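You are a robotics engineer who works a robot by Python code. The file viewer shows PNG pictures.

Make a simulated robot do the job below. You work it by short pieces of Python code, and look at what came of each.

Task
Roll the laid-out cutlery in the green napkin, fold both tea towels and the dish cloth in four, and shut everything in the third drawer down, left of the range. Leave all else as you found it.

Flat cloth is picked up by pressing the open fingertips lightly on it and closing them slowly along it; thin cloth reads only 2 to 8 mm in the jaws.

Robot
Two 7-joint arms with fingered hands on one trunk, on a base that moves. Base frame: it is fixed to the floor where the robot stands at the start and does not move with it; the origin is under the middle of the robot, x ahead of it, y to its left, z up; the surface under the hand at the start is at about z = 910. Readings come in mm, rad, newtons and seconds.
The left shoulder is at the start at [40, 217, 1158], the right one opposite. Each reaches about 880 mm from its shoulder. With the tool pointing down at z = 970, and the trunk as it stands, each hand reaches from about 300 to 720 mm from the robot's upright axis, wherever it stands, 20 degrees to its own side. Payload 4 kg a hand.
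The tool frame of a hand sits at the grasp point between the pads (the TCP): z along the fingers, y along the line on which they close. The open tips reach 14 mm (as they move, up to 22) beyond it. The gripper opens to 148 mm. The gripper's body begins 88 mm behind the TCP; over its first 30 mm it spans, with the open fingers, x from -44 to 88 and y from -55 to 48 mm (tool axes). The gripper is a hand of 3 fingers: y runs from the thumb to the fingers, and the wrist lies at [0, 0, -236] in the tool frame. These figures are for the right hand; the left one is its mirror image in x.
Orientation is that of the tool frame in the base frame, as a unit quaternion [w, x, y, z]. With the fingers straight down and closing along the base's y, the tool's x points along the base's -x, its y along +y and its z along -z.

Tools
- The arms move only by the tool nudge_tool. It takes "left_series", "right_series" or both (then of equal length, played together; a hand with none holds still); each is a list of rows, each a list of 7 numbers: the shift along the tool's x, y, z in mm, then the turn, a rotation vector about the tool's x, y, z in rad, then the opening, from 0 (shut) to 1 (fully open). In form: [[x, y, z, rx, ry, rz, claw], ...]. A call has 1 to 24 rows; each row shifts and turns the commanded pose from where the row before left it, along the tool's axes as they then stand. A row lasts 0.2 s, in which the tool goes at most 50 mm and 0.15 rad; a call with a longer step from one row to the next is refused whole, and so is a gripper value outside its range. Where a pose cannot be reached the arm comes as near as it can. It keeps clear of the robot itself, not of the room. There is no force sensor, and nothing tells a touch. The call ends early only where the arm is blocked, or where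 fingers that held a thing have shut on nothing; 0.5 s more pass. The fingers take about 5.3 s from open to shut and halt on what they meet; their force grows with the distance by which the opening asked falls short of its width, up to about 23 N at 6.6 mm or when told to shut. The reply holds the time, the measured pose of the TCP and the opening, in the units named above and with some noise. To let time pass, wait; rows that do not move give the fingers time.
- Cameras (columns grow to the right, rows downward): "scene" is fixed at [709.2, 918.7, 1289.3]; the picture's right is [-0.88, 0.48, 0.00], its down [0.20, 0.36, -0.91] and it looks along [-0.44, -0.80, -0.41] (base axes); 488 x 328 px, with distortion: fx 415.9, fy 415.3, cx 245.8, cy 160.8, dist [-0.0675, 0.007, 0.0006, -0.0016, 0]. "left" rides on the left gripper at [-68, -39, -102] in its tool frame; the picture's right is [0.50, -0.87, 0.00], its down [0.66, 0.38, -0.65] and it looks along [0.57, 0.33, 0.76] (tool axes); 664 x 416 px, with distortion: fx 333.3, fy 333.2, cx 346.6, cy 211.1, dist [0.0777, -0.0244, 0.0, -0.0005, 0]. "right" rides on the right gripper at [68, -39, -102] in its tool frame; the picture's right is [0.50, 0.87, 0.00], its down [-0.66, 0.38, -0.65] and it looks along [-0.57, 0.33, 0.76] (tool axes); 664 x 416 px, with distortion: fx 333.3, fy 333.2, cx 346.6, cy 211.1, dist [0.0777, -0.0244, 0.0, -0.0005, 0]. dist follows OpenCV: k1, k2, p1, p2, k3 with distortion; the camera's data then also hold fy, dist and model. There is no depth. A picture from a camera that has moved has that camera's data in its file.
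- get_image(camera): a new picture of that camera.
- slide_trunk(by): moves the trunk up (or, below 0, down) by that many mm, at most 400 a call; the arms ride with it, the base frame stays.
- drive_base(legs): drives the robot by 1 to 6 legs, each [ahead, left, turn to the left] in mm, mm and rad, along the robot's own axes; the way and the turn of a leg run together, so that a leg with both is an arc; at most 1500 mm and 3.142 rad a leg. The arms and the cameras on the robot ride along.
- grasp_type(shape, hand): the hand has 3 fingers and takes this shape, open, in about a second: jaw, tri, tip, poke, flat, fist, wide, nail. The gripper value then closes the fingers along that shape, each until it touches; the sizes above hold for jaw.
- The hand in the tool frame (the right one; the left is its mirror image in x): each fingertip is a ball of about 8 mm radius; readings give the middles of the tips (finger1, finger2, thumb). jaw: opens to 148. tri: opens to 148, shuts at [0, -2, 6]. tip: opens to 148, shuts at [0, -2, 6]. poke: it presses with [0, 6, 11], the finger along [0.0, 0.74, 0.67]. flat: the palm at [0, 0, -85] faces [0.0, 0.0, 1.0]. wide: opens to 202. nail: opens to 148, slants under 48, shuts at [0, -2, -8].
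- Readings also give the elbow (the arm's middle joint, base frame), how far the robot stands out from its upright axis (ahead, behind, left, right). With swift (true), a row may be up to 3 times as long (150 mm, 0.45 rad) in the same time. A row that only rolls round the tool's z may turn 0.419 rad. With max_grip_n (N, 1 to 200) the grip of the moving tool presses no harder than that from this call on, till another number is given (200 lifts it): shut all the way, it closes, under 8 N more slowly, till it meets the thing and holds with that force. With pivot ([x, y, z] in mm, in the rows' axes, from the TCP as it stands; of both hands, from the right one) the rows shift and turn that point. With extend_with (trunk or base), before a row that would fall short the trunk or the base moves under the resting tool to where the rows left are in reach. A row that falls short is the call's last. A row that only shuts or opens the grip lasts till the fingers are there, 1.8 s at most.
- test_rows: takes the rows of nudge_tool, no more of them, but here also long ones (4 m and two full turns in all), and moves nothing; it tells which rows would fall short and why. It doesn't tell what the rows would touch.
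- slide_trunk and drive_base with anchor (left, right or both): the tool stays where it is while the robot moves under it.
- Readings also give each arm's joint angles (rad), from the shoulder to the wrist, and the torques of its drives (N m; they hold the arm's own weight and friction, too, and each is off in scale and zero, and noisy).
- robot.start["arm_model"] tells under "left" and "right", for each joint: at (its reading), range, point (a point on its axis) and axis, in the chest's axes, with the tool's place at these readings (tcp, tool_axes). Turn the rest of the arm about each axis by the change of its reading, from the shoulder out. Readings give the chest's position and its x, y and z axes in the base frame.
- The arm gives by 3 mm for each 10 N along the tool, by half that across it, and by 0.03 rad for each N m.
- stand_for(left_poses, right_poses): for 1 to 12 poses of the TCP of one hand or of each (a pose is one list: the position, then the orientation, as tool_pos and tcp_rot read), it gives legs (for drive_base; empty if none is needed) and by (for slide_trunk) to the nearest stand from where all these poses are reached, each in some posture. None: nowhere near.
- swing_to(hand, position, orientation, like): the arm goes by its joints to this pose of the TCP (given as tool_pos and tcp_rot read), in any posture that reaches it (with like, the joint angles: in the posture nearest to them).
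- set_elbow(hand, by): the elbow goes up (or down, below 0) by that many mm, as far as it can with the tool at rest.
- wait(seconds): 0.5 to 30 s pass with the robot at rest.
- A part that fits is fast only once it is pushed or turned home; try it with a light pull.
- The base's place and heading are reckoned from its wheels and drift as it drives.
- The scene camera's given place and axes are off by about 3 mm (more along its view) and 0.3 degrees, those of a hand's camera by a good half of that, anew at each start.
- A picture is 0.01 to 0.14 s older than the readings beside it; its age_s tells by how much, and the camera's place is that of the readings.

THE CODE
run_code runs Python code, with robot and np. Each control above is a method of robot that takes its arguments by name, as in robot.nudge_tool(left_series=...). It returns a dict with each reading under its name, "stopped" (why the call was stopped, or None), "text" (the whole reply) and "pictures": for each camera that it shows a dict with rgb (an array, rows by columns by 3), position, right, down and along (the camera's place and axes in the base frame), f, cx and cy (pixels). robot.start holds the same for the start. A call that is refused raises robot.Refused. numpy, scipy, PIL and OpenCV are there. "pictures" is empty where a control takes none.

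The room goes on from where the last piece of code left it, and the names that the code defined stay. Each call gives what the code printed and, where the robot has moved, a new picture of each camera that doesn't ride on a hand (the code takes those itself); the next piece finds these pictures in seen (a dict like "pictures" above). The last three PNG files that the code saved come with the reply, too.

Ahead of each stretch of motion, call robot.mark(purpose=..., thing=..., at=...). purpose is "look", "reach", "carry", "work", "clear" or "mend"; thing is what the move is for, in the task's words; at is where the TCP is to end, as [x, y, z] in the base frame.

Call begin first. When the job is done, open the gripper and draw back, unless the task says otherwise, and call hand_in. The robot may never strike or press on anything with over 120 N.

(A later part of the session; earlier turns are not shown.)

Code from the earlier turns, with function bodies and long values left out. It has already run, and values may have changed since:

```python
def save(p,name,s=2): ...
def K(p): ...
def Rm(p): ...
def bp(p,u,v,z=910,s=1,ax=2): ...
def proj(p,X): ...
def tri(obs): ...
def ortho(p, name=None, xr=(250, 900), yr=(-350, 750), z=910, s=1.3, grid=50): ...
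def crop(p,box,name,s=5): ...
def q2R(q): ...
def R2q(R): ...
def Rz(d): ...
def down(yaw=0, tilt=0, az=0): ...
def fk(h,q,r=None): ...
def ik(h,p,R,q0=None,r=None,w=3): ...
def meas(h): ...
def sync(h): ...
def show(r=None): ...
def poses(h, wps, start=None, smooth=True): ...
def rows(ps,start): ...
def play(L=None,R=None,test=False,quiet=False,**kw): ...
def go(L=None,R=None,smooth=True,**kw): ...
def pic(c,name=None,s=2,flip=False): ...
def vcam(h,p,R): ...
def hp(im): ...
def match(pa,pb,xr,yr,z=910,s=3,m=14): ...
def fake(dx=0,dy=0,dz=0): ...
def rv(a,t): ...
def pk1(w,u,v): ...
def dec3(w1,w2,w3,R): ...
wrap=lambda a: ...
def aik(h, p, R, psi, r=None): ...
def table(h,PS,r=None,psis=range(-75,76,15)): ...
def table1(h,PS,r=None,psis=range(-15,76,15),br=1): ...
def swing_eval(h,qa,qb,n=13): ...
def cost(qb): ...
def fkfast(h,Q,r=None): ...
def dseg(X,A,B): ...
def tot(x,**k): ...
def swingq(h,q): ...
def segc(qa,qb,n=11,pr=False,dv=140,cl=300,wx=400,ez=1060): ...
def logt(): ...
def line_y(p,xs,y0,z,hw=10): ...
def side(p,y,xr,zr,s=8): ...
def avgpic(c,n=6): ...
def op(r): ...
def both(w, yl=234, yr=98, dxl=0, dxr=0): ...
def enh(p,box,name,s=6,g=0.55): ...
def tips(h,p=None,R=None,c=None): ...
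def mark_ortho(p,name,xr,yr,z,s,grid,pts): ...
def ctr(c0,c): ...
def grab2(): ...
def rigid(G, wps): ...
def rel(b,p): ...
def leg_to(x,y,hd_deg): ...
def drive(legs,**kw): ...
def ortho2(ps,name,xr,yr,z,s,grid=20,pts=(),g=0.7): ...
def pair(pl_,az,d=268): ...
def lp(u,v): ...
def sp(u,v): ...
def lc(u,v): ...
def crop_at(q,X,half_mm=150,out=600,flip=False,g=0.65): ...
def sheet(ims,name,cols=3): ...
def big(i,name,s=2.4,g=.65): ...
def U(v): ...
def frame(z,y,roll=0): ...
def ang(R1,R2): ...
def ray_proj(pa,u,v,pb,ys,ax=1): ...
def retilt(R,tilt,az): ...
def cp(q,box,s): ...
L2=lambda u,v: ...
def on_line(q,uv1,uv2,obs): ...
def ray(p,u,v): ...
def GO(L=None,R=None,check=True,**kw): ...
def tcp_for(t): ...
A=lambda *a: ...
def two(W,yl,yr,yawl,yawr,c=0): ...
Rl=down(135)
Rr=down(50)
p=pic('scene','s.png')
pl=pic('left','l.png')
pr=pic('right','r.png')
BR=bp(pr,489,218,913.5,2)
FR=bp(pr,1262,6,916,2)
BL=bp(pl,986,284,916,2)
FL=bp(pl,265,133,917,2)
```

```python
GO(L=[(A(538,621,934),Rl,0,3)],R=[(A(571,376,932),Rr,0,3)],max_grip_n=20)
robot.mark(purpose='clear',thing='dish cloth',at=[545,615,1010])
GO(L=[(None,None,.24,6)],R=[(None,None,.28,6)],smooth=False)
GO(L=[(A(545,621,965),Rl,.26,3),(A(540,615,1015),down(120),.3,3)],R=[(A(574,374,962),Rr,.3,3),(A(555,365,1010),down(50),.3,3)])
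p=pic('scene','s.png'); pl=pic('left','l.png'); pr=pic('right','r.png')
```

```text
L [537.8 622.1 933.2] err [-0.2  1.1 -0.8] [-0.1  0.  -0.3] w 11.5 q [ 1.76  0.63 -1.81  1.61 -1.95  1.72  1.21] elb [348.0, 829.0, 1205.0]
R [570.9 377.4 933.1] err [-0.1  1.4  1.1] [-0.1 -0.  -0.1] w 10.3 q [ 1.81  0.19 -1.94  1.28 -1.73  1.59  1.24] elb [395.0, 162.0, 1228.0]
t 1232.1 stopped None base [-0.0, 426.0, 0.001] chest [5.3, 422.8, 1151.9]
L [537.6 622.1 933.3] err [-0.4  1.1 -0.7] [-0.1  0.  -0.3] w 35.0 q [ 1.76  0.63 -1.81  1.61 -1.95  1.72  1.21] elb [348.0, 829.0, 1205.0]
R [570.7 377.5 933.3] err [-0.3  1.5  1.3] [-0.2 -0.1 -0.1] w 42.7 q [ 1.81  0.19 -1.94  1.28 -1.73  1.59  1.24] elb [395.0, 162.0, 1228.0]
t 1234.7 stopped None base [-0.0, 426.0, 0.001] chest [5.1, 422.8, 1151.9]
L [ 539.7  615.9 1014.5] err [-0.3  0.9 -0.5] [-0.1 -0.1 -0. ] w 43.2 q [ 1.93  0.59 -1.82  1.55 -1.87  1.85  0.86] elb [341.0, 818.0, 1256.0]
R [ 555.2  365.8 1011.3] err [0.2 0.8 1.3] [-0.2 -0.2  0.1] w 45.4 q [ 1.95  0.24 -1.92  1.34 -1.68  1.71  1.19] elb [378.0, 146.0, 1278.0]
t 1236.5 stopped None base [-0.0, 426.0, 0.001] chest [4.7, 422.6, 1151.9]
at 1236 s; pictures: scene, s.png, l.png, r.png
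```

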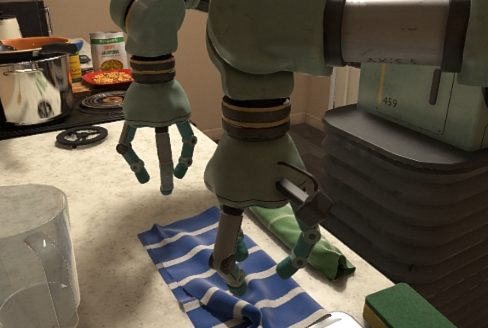

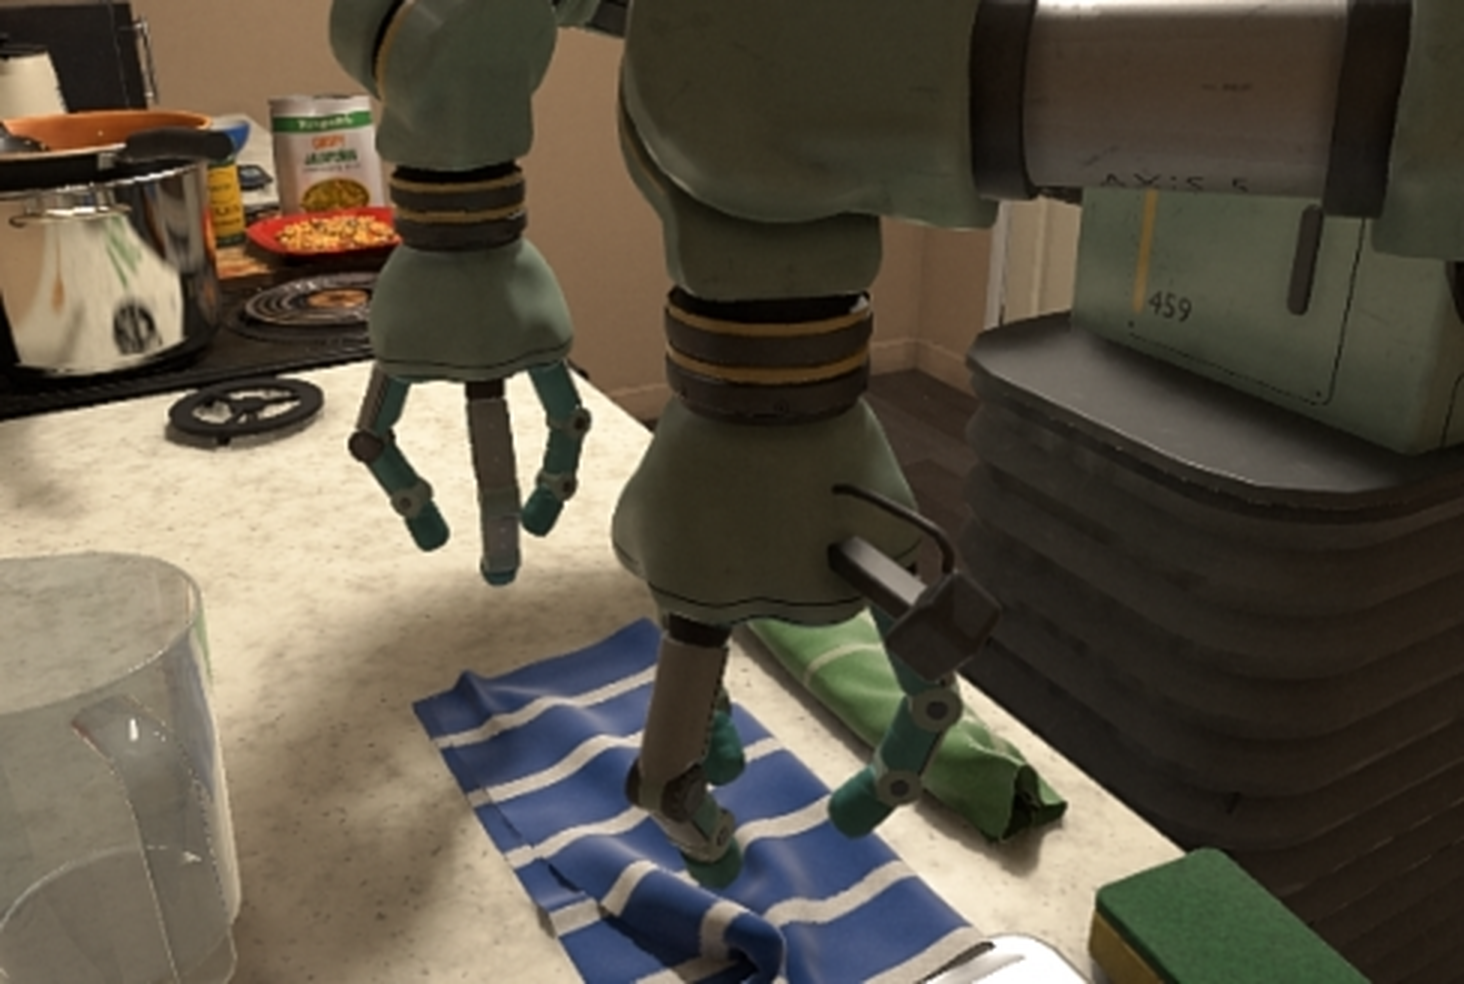

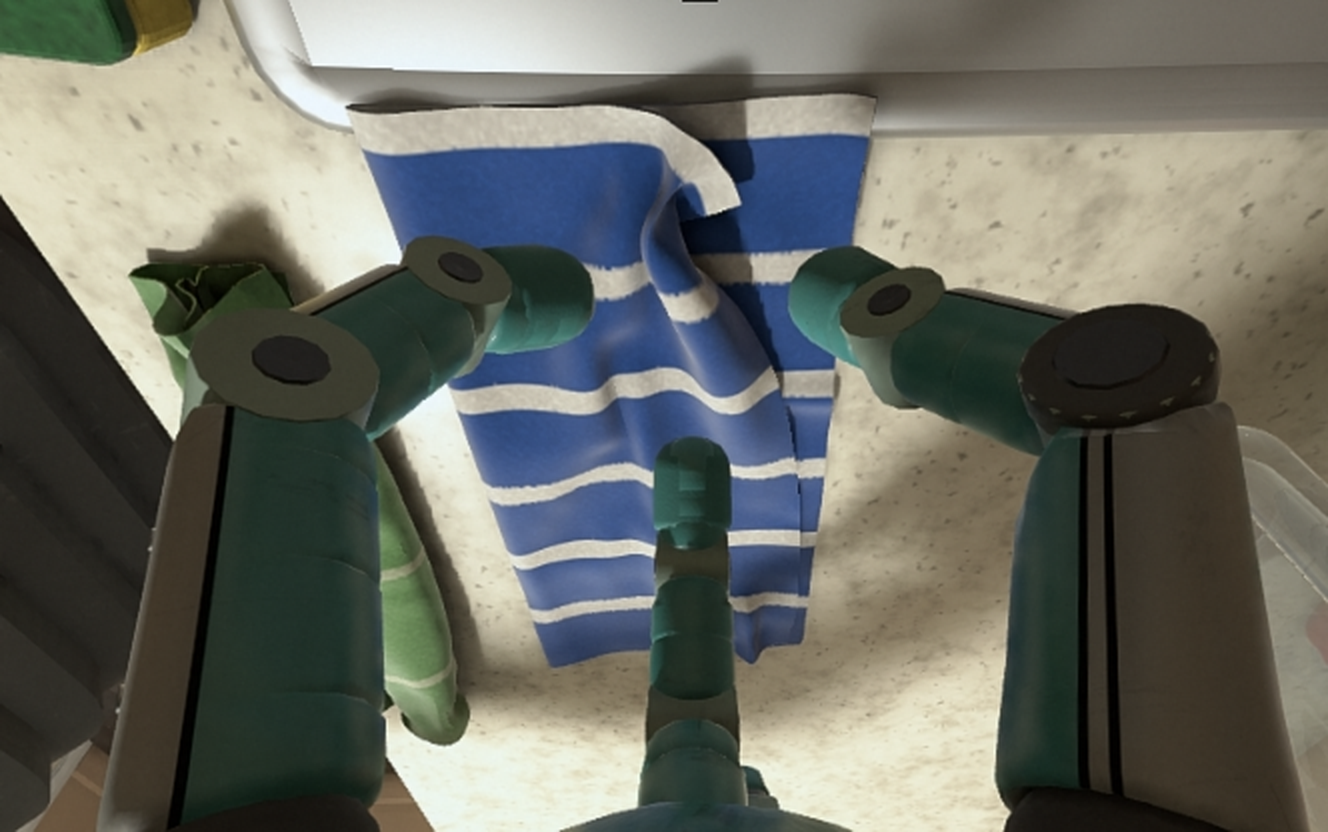

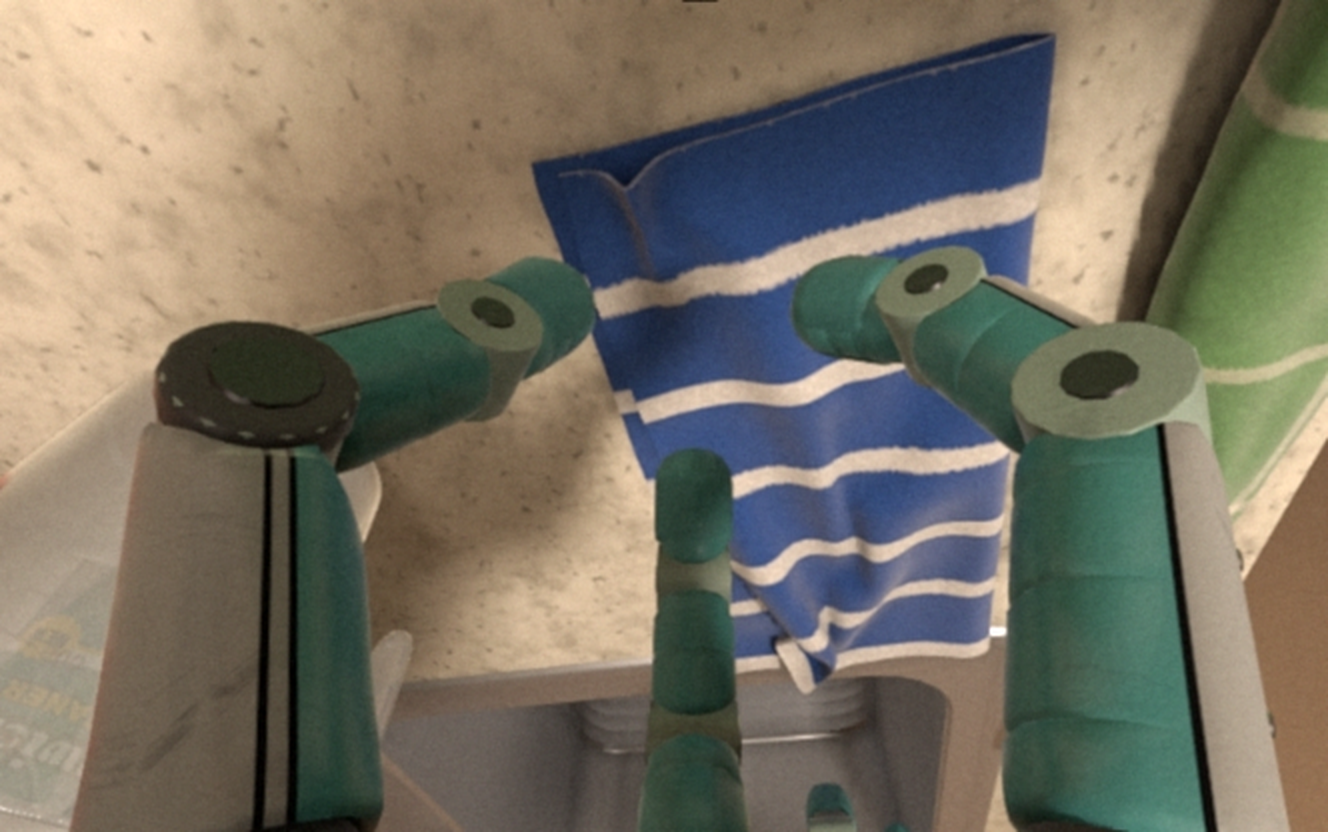

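```python
print(tri([(pl,741,207,2),(pr,776,638,2)]))
print(tri([(pl,705,216,2),(pr,788,637,2)]))
print(tri([(pl,690,135,2),(pr,808,693,2)]))
enh(pl,(280,35,450,220),'e.png',6,0.7); enh(pr,(350,270,450,360),'e2.png',9,0.6)
ortho2([pl],'o.png',(420,620),(520,670),918,5)
```

```text
(array([554.4 , 610.15, 918.8 ]), [0.4, 0.4])
(array([545.72, 607.88, 920.15]), [1.9, 1.9])
(array([540.29, 636.49, 936.08]), [1.0, 1.0])
at 1236 s; pictures: e.png, e2.png, o.png
```

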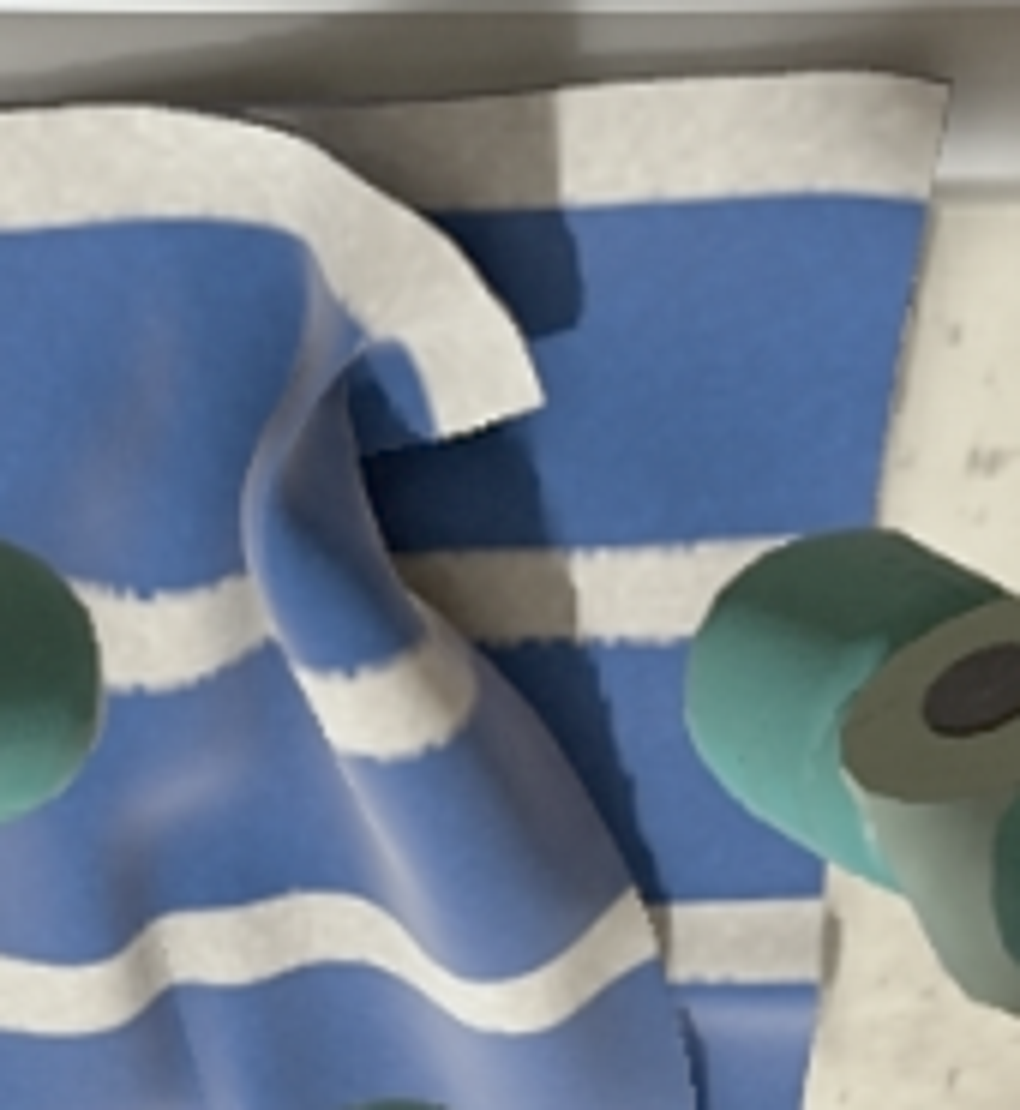

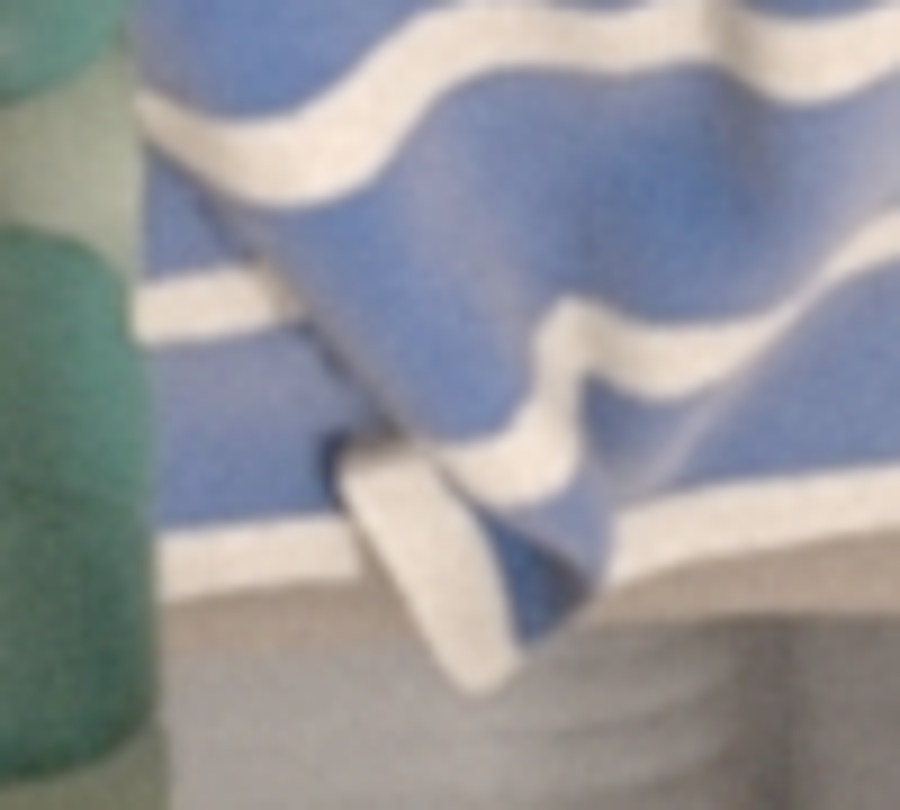

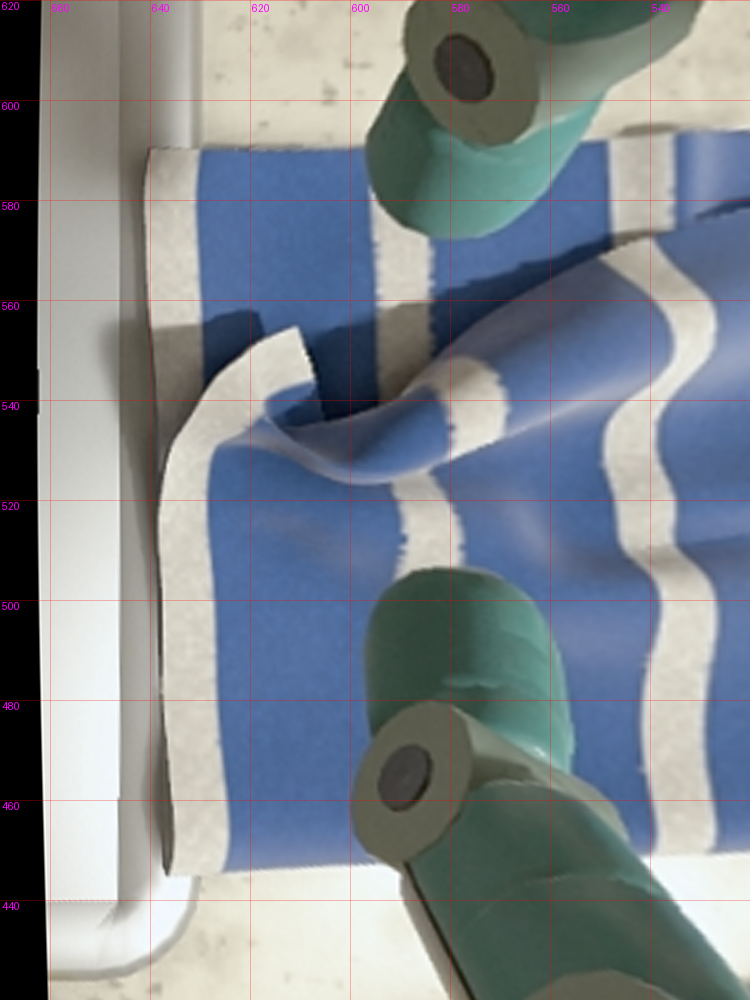

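```python
robot.mark(purpose='work',thing='dish cloth: stroke the corner flat',at=[590,612,931])
Rl=down(100)
GO(L=[(A(492,602,965),Rl,.14,4),(A(492,602,933),Rl,.14,2),(A(520,604,931),Rl,.14,3),(A(585,612,931),Rl,.14,6),(A(600,612,945),Rl,.14,2),(A(570,615,1015),down(120),.2,4)],smooth=True)
p=pic('scene','s.png'); pl=pic('left','l.png')
```

```text
L [ 570.2  615.9 1014.6] err [ 0.2  0.9 -0.4] [-0.3  0.   0.3] w 29.8 q [ 1.91  0.53 -1.84  1.4  -1.86  1.85  0.76] elb [353.0, 799.0, 1255.0]
R [ 554.7  366.  1011.2] err [-0.3  1.   1.2] [-0.2 -0.2  0.1] w 45.4 q [ 1.96  0.24 -1.92  1.35 -1.68  1.71  1.19] elb [378.0, 146.0, 1279.0]
t 1241.3 stopped None base [-0.0, 426.0, 0.001] chest [4.8, 422.6, 1151.9]
at 1241 s; pictures: scene, s.png, l.png
```

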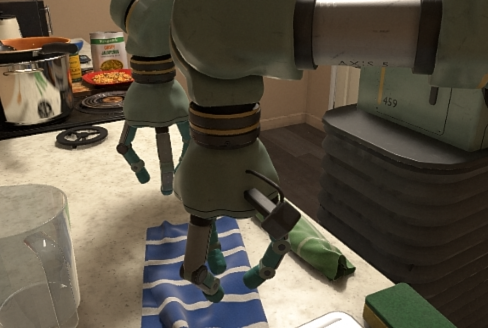

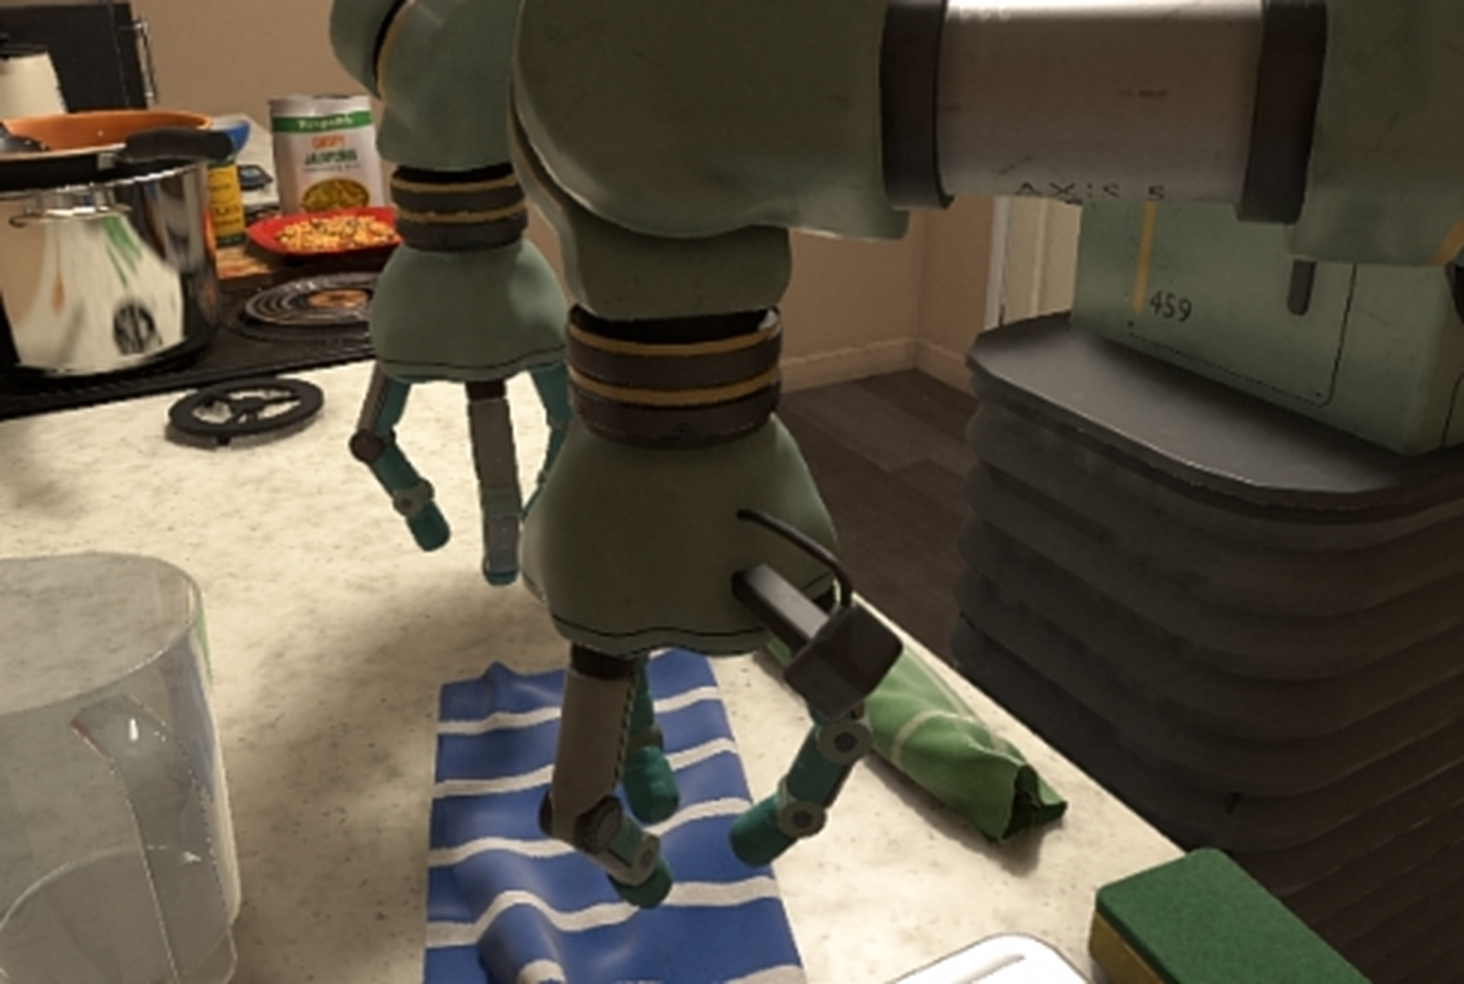

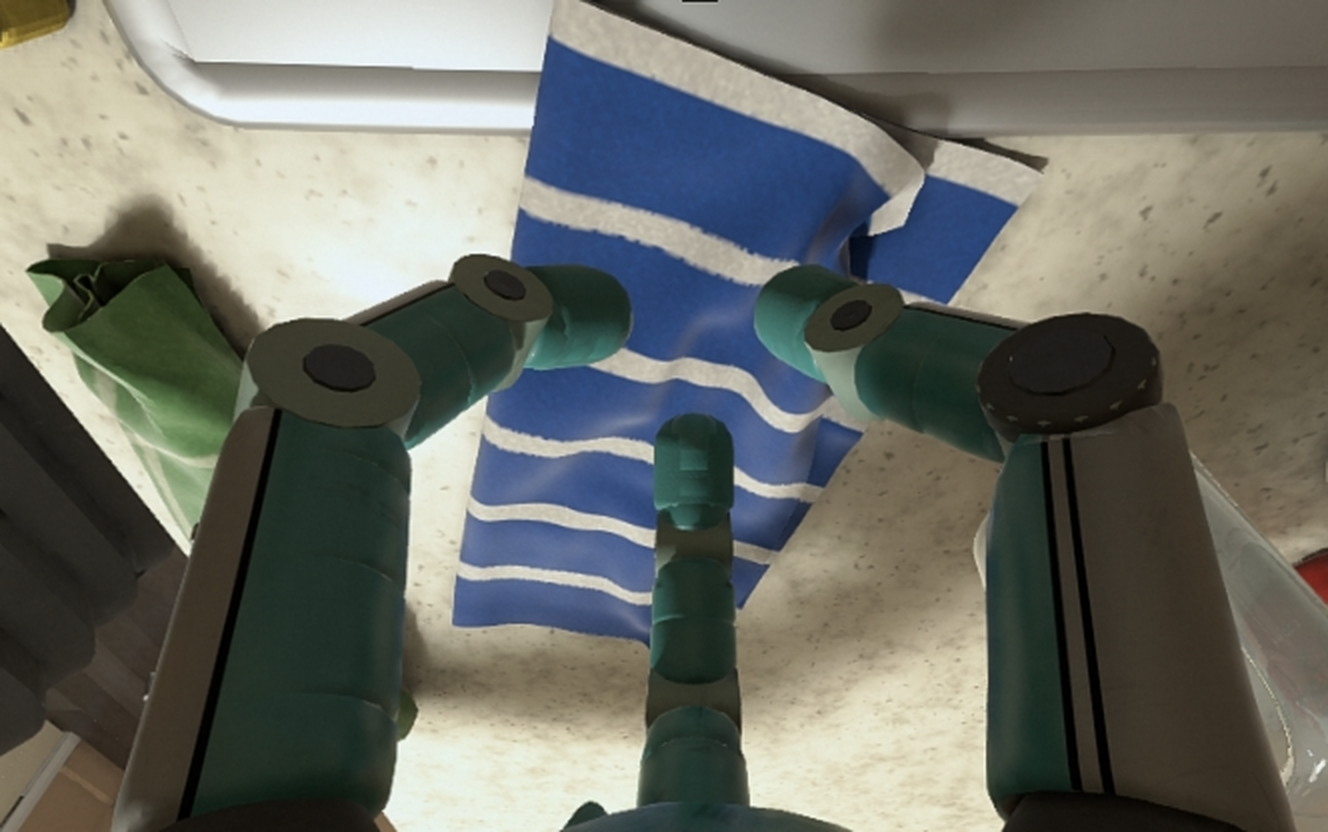

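```python
pr=pic('right','r.png')
ortho2([pl,pr],'o.png',(400,700),(330,690),916,2.8)
```

```text
at 1241 s; pictures: r.png, o.png
```

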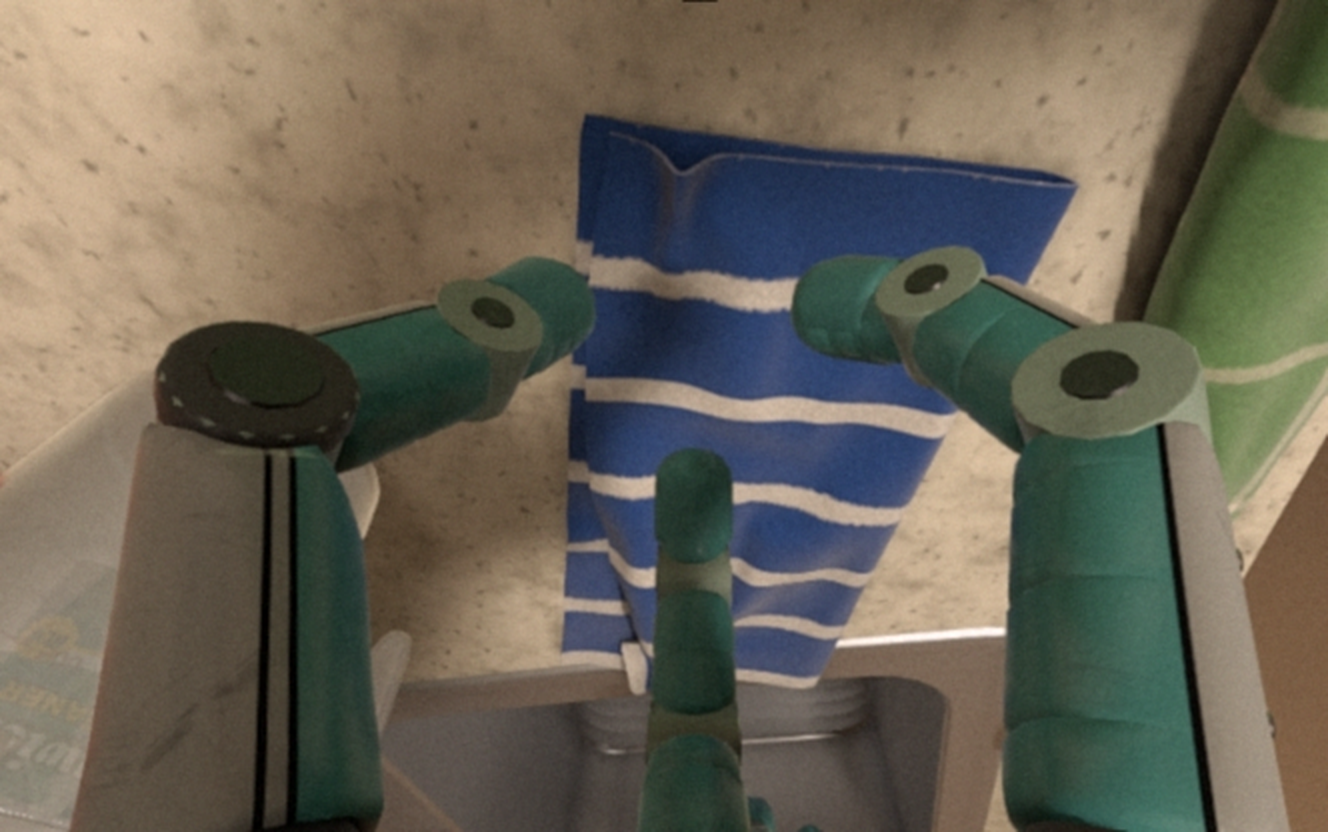

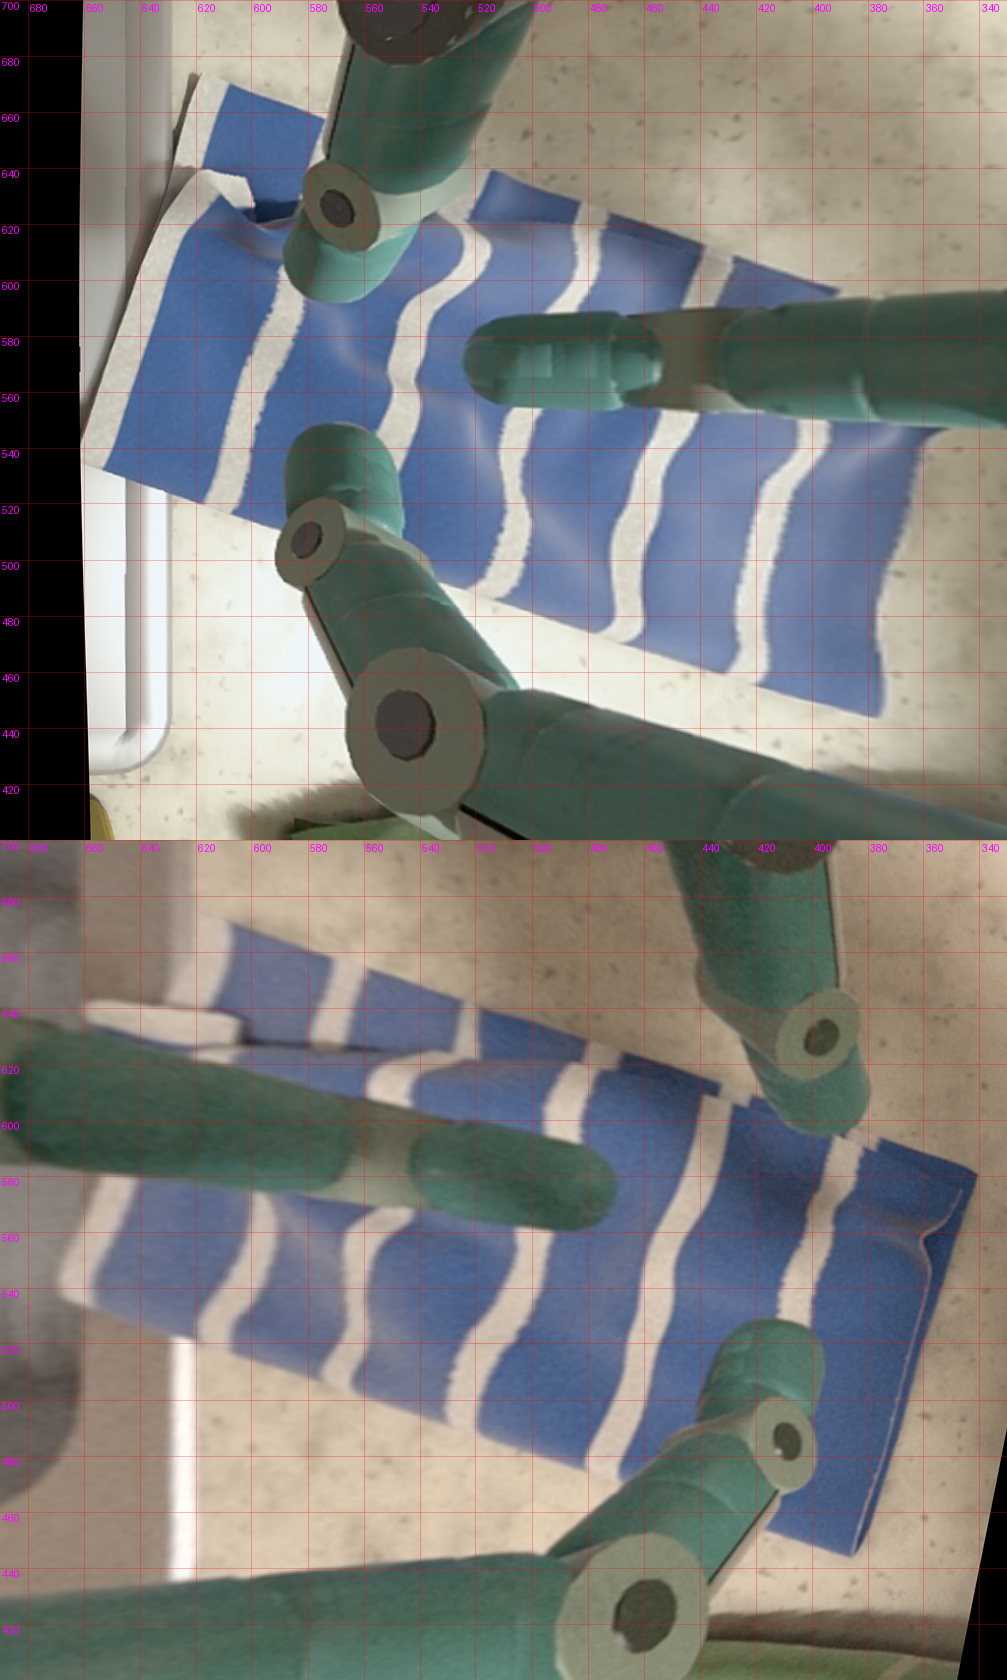

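```python
print(tri([(pl,905,229,2),(pr,622,645,2)]))
print(tri([(pl,922,175,2),(pr,633,692,2)]))
print(bp(pl,1044,170,917,2).round(0), bp(pr,561,664,915,2).round(0))
enh(pl,(380,40,540,200),'e.png',6,0.7)
```

```text
(array([635.81, 602.73, 918.95]), [0.7, 0.7])
(array([632.97, 624.67, 933.44]), [0.1, 0.1])
[674. 619. 917.] [675. 621. 915.]
at 1241 s; pictures: e.png
```

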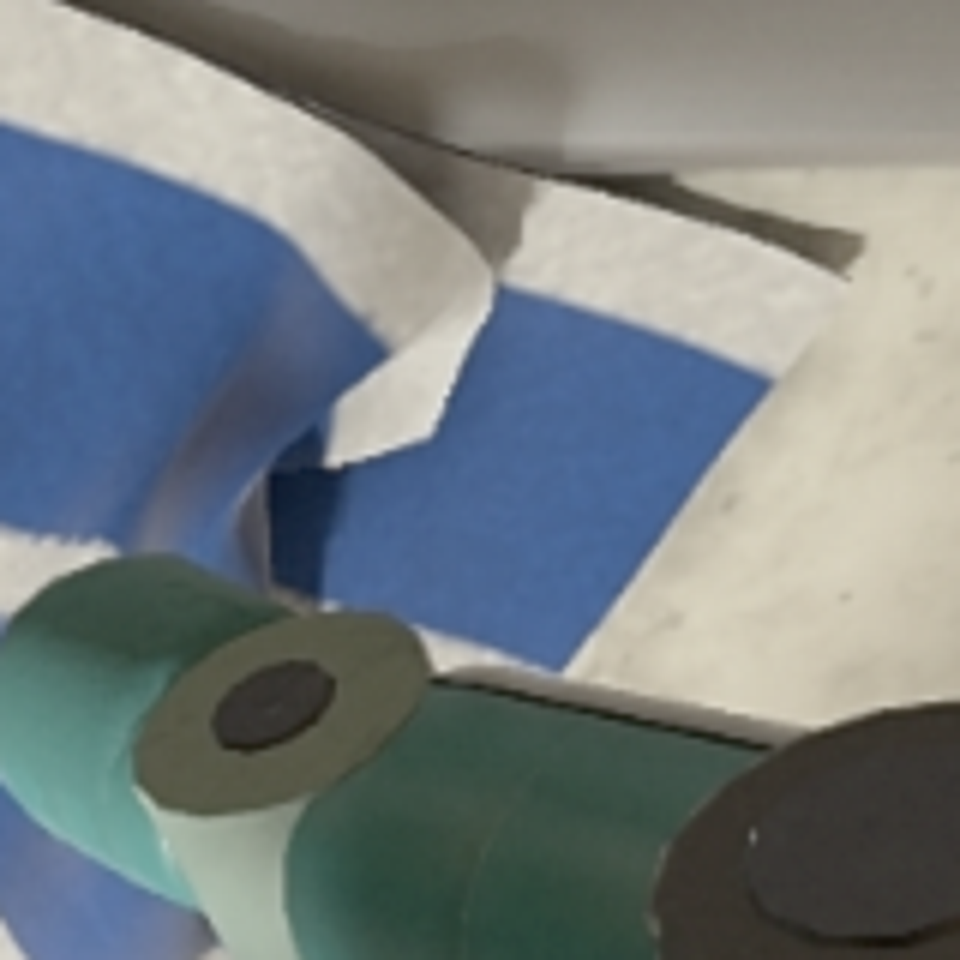

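```python
robot.mark(purpose='mend',thing='dish cloth: free the rolled-under corner',at=[610,560,933])
Rl=down(78,5,-15)
pl0=pl
GO(L=[(A(606,560,972),Rl,.23,5)],R=[(A(520,350,1010),down(50),.3,5)])
pl=pic('left','l.png'); p=pic('scene','s.png')
```

```text
L [606.3 560.7 971.4] err [ 0.3  0.7 -0.6] [ 0.  -0.2 -0.2] w 33.8 q [ 1.82  0.41 -1.84  1.32 -1.86  1.67  0.15] elb [377.0, 757.0, 1231.0]
R [ 520.   350.4 1011.2] err [0.  0.4 1.2] [-0.2 -0.2  0.1] w 45.4 q [ 1.98  0.33 -1.9   1.55 -1.69  1.68  1.31] elb [368.0, 114.0, 1285.0]
t 1242.8 stopped None base [-0.0, 426.0, 0.001] chest [5.2, 422.0, 1151.9]
at 1243 s; pictures: scene, l.png, s.png
```

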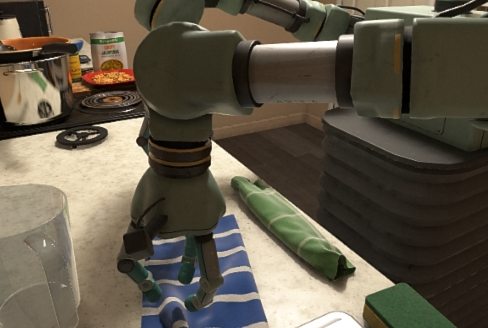

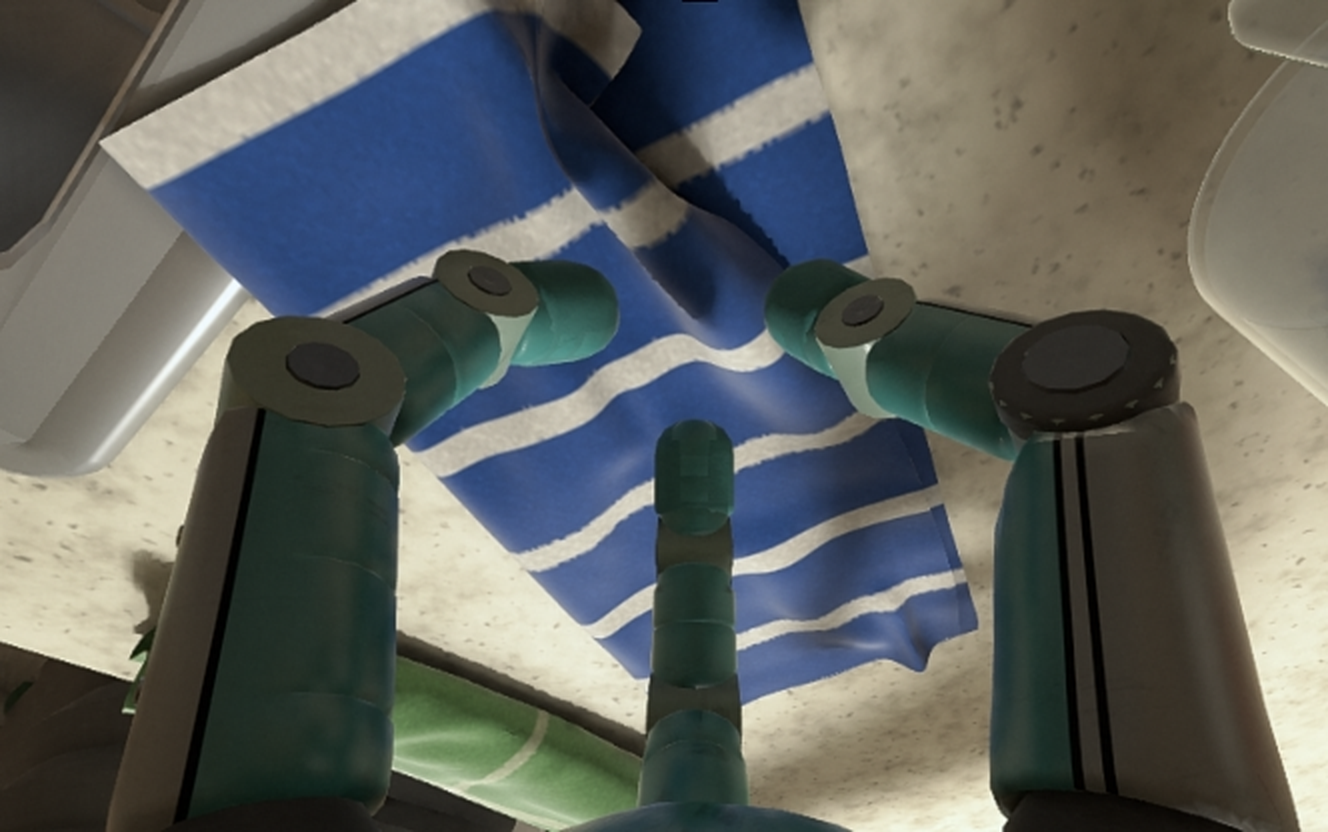

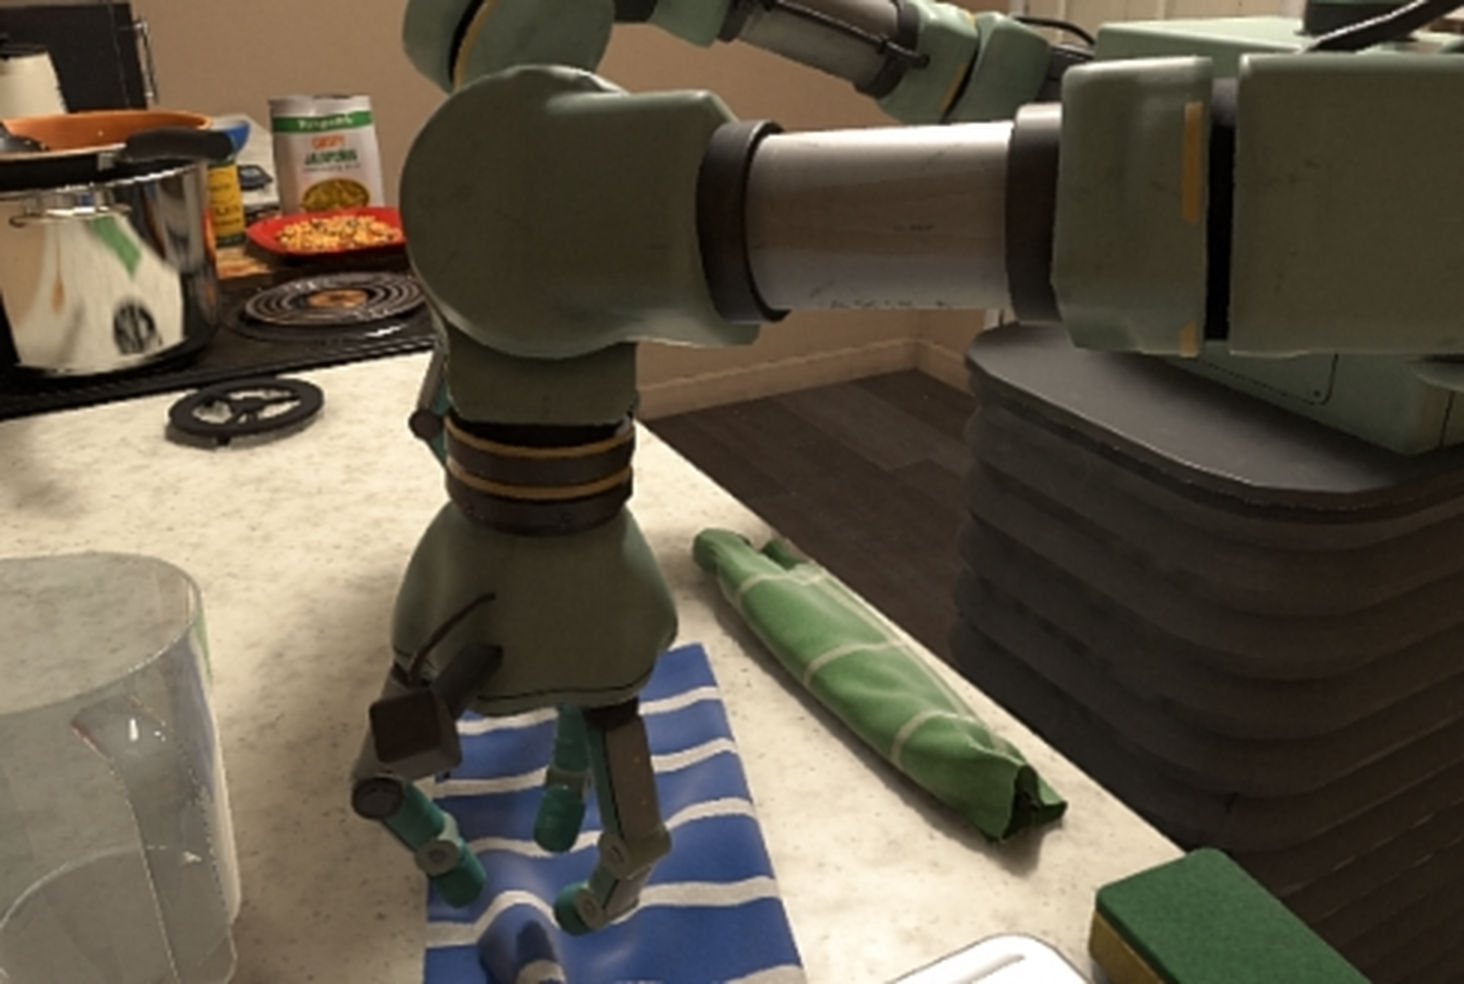

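```python
print(tri([(pl,635,228,2),(p,543,970,3)]))
print(tri([(pl,733,359,2),(p,515,902,3)]))
print(bp(pl,690,205,917,2).round(0),bp(pl,775,262,916,2).round(0),bp(pl,640,160,917,2).round(0))
print(tri([(pl,641,30,2),(pl0,905,229,2)]))
# jug handle, lower end
print(tri([(pl,1230,22,2),(pr,395,632,2)]))
```

```text
(array([606.17, 577.12, 927.2 ]), [1.4, 1.4])
(array([598.95, 529.65, 920.32]), [0.5, 0.5])
[618. 569. 917.] [624. 542. 916.] [617. 585. 917.]
(array([635.82, 603.07, 920.6 ]), [0.3, 0.3])
(array([717.15, 532.36, 943.06]), [2.6, 2.6])
at 1243 s; pictures: none, as the robot has not moved
```

```python
GO(L=[(A(606,562,931.5),Rl,.21,4)])
GO(L=[(None,None,.03,6),(None,None,0,1),(None,None,0,1)],max_grip_n=8,smooth=False)
GO(L=[(A(612,563,950),Rl,0,2),(A(620,566,978),Rl,0,3)],max_grip_n=8)
pl=pic('left','l.png'); p=pic('scene','s.png'); pr=pic('right','r.png')
```

```text
L [606.1 561.7 930.1] err [ 0.1 -0.3 -1.4] [-0.  -0.1  0.1] w 32.4 q [ 1.75  0.42 -1.85  1.33 -1.89  1.6   0.2 ] elb [381.0, 760.0, 1206.0]
R [ 520.   350.5 1011. ] err [0.  0.5 1. ] [-0.1 -0.   0.1] w 45.4 q [ 1.98  0.33 -1.9   1.55 -1.69  1.68  1.31] elb [368.0, 114.0, 1285.0]
t 1244.1 stopped None base [-0.0, 426.0, 0.001] chest [5.3, 422.2, 1151.9]
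L [606.1 561.8 930.4] err [ 0.1 -0.2 -1.1] [-0.  -0.1  0.1] w 13.9 q [ 1.75  0.42 -1.85  1.33 -1.89  1.6   0.2 ] elb [381.0, 760.0, 1206.0]
R [ 519.9  350.4 1011.1] err [-0.1  0.4  1.1] [-0.2 -0.2  0.1] w 45.4 q [ 1.98  0.33 -1.9   1.55 -1.69  1.68  1.31] elb [368.0, 114.0, 1285.0]
t 1246.6 stopped None base [-0.0, 426.0, 0.001] chest [5.1, 422.2, 1151.9]
L [619.8 565.9 977.1] err [-0.2 -0.1 -0.9] [-0.  -0.1  0.1] w 12.7 q [ 1.83  0.39 -1.85  1.24 -1.85  1.68  0.09] elb [379.0, 750.0, 1232.0]
R [ 519.9  350.4 1011.2] err [-0.1  0.4  1.2] [-0.2 -0.2  0.1] w 45.4 q [ 1.98  0.33 -1.9   1.55 -1.69  1.68  1.31] elb [368.0, 114.0, 1285.0]
t 1248.1 stopped None base [-0.0, 426.0, 0.001] chest [5.1, 422.1, 1151.9]
at 1248 s; pictures: scene, l.png, s.png, r.png
```

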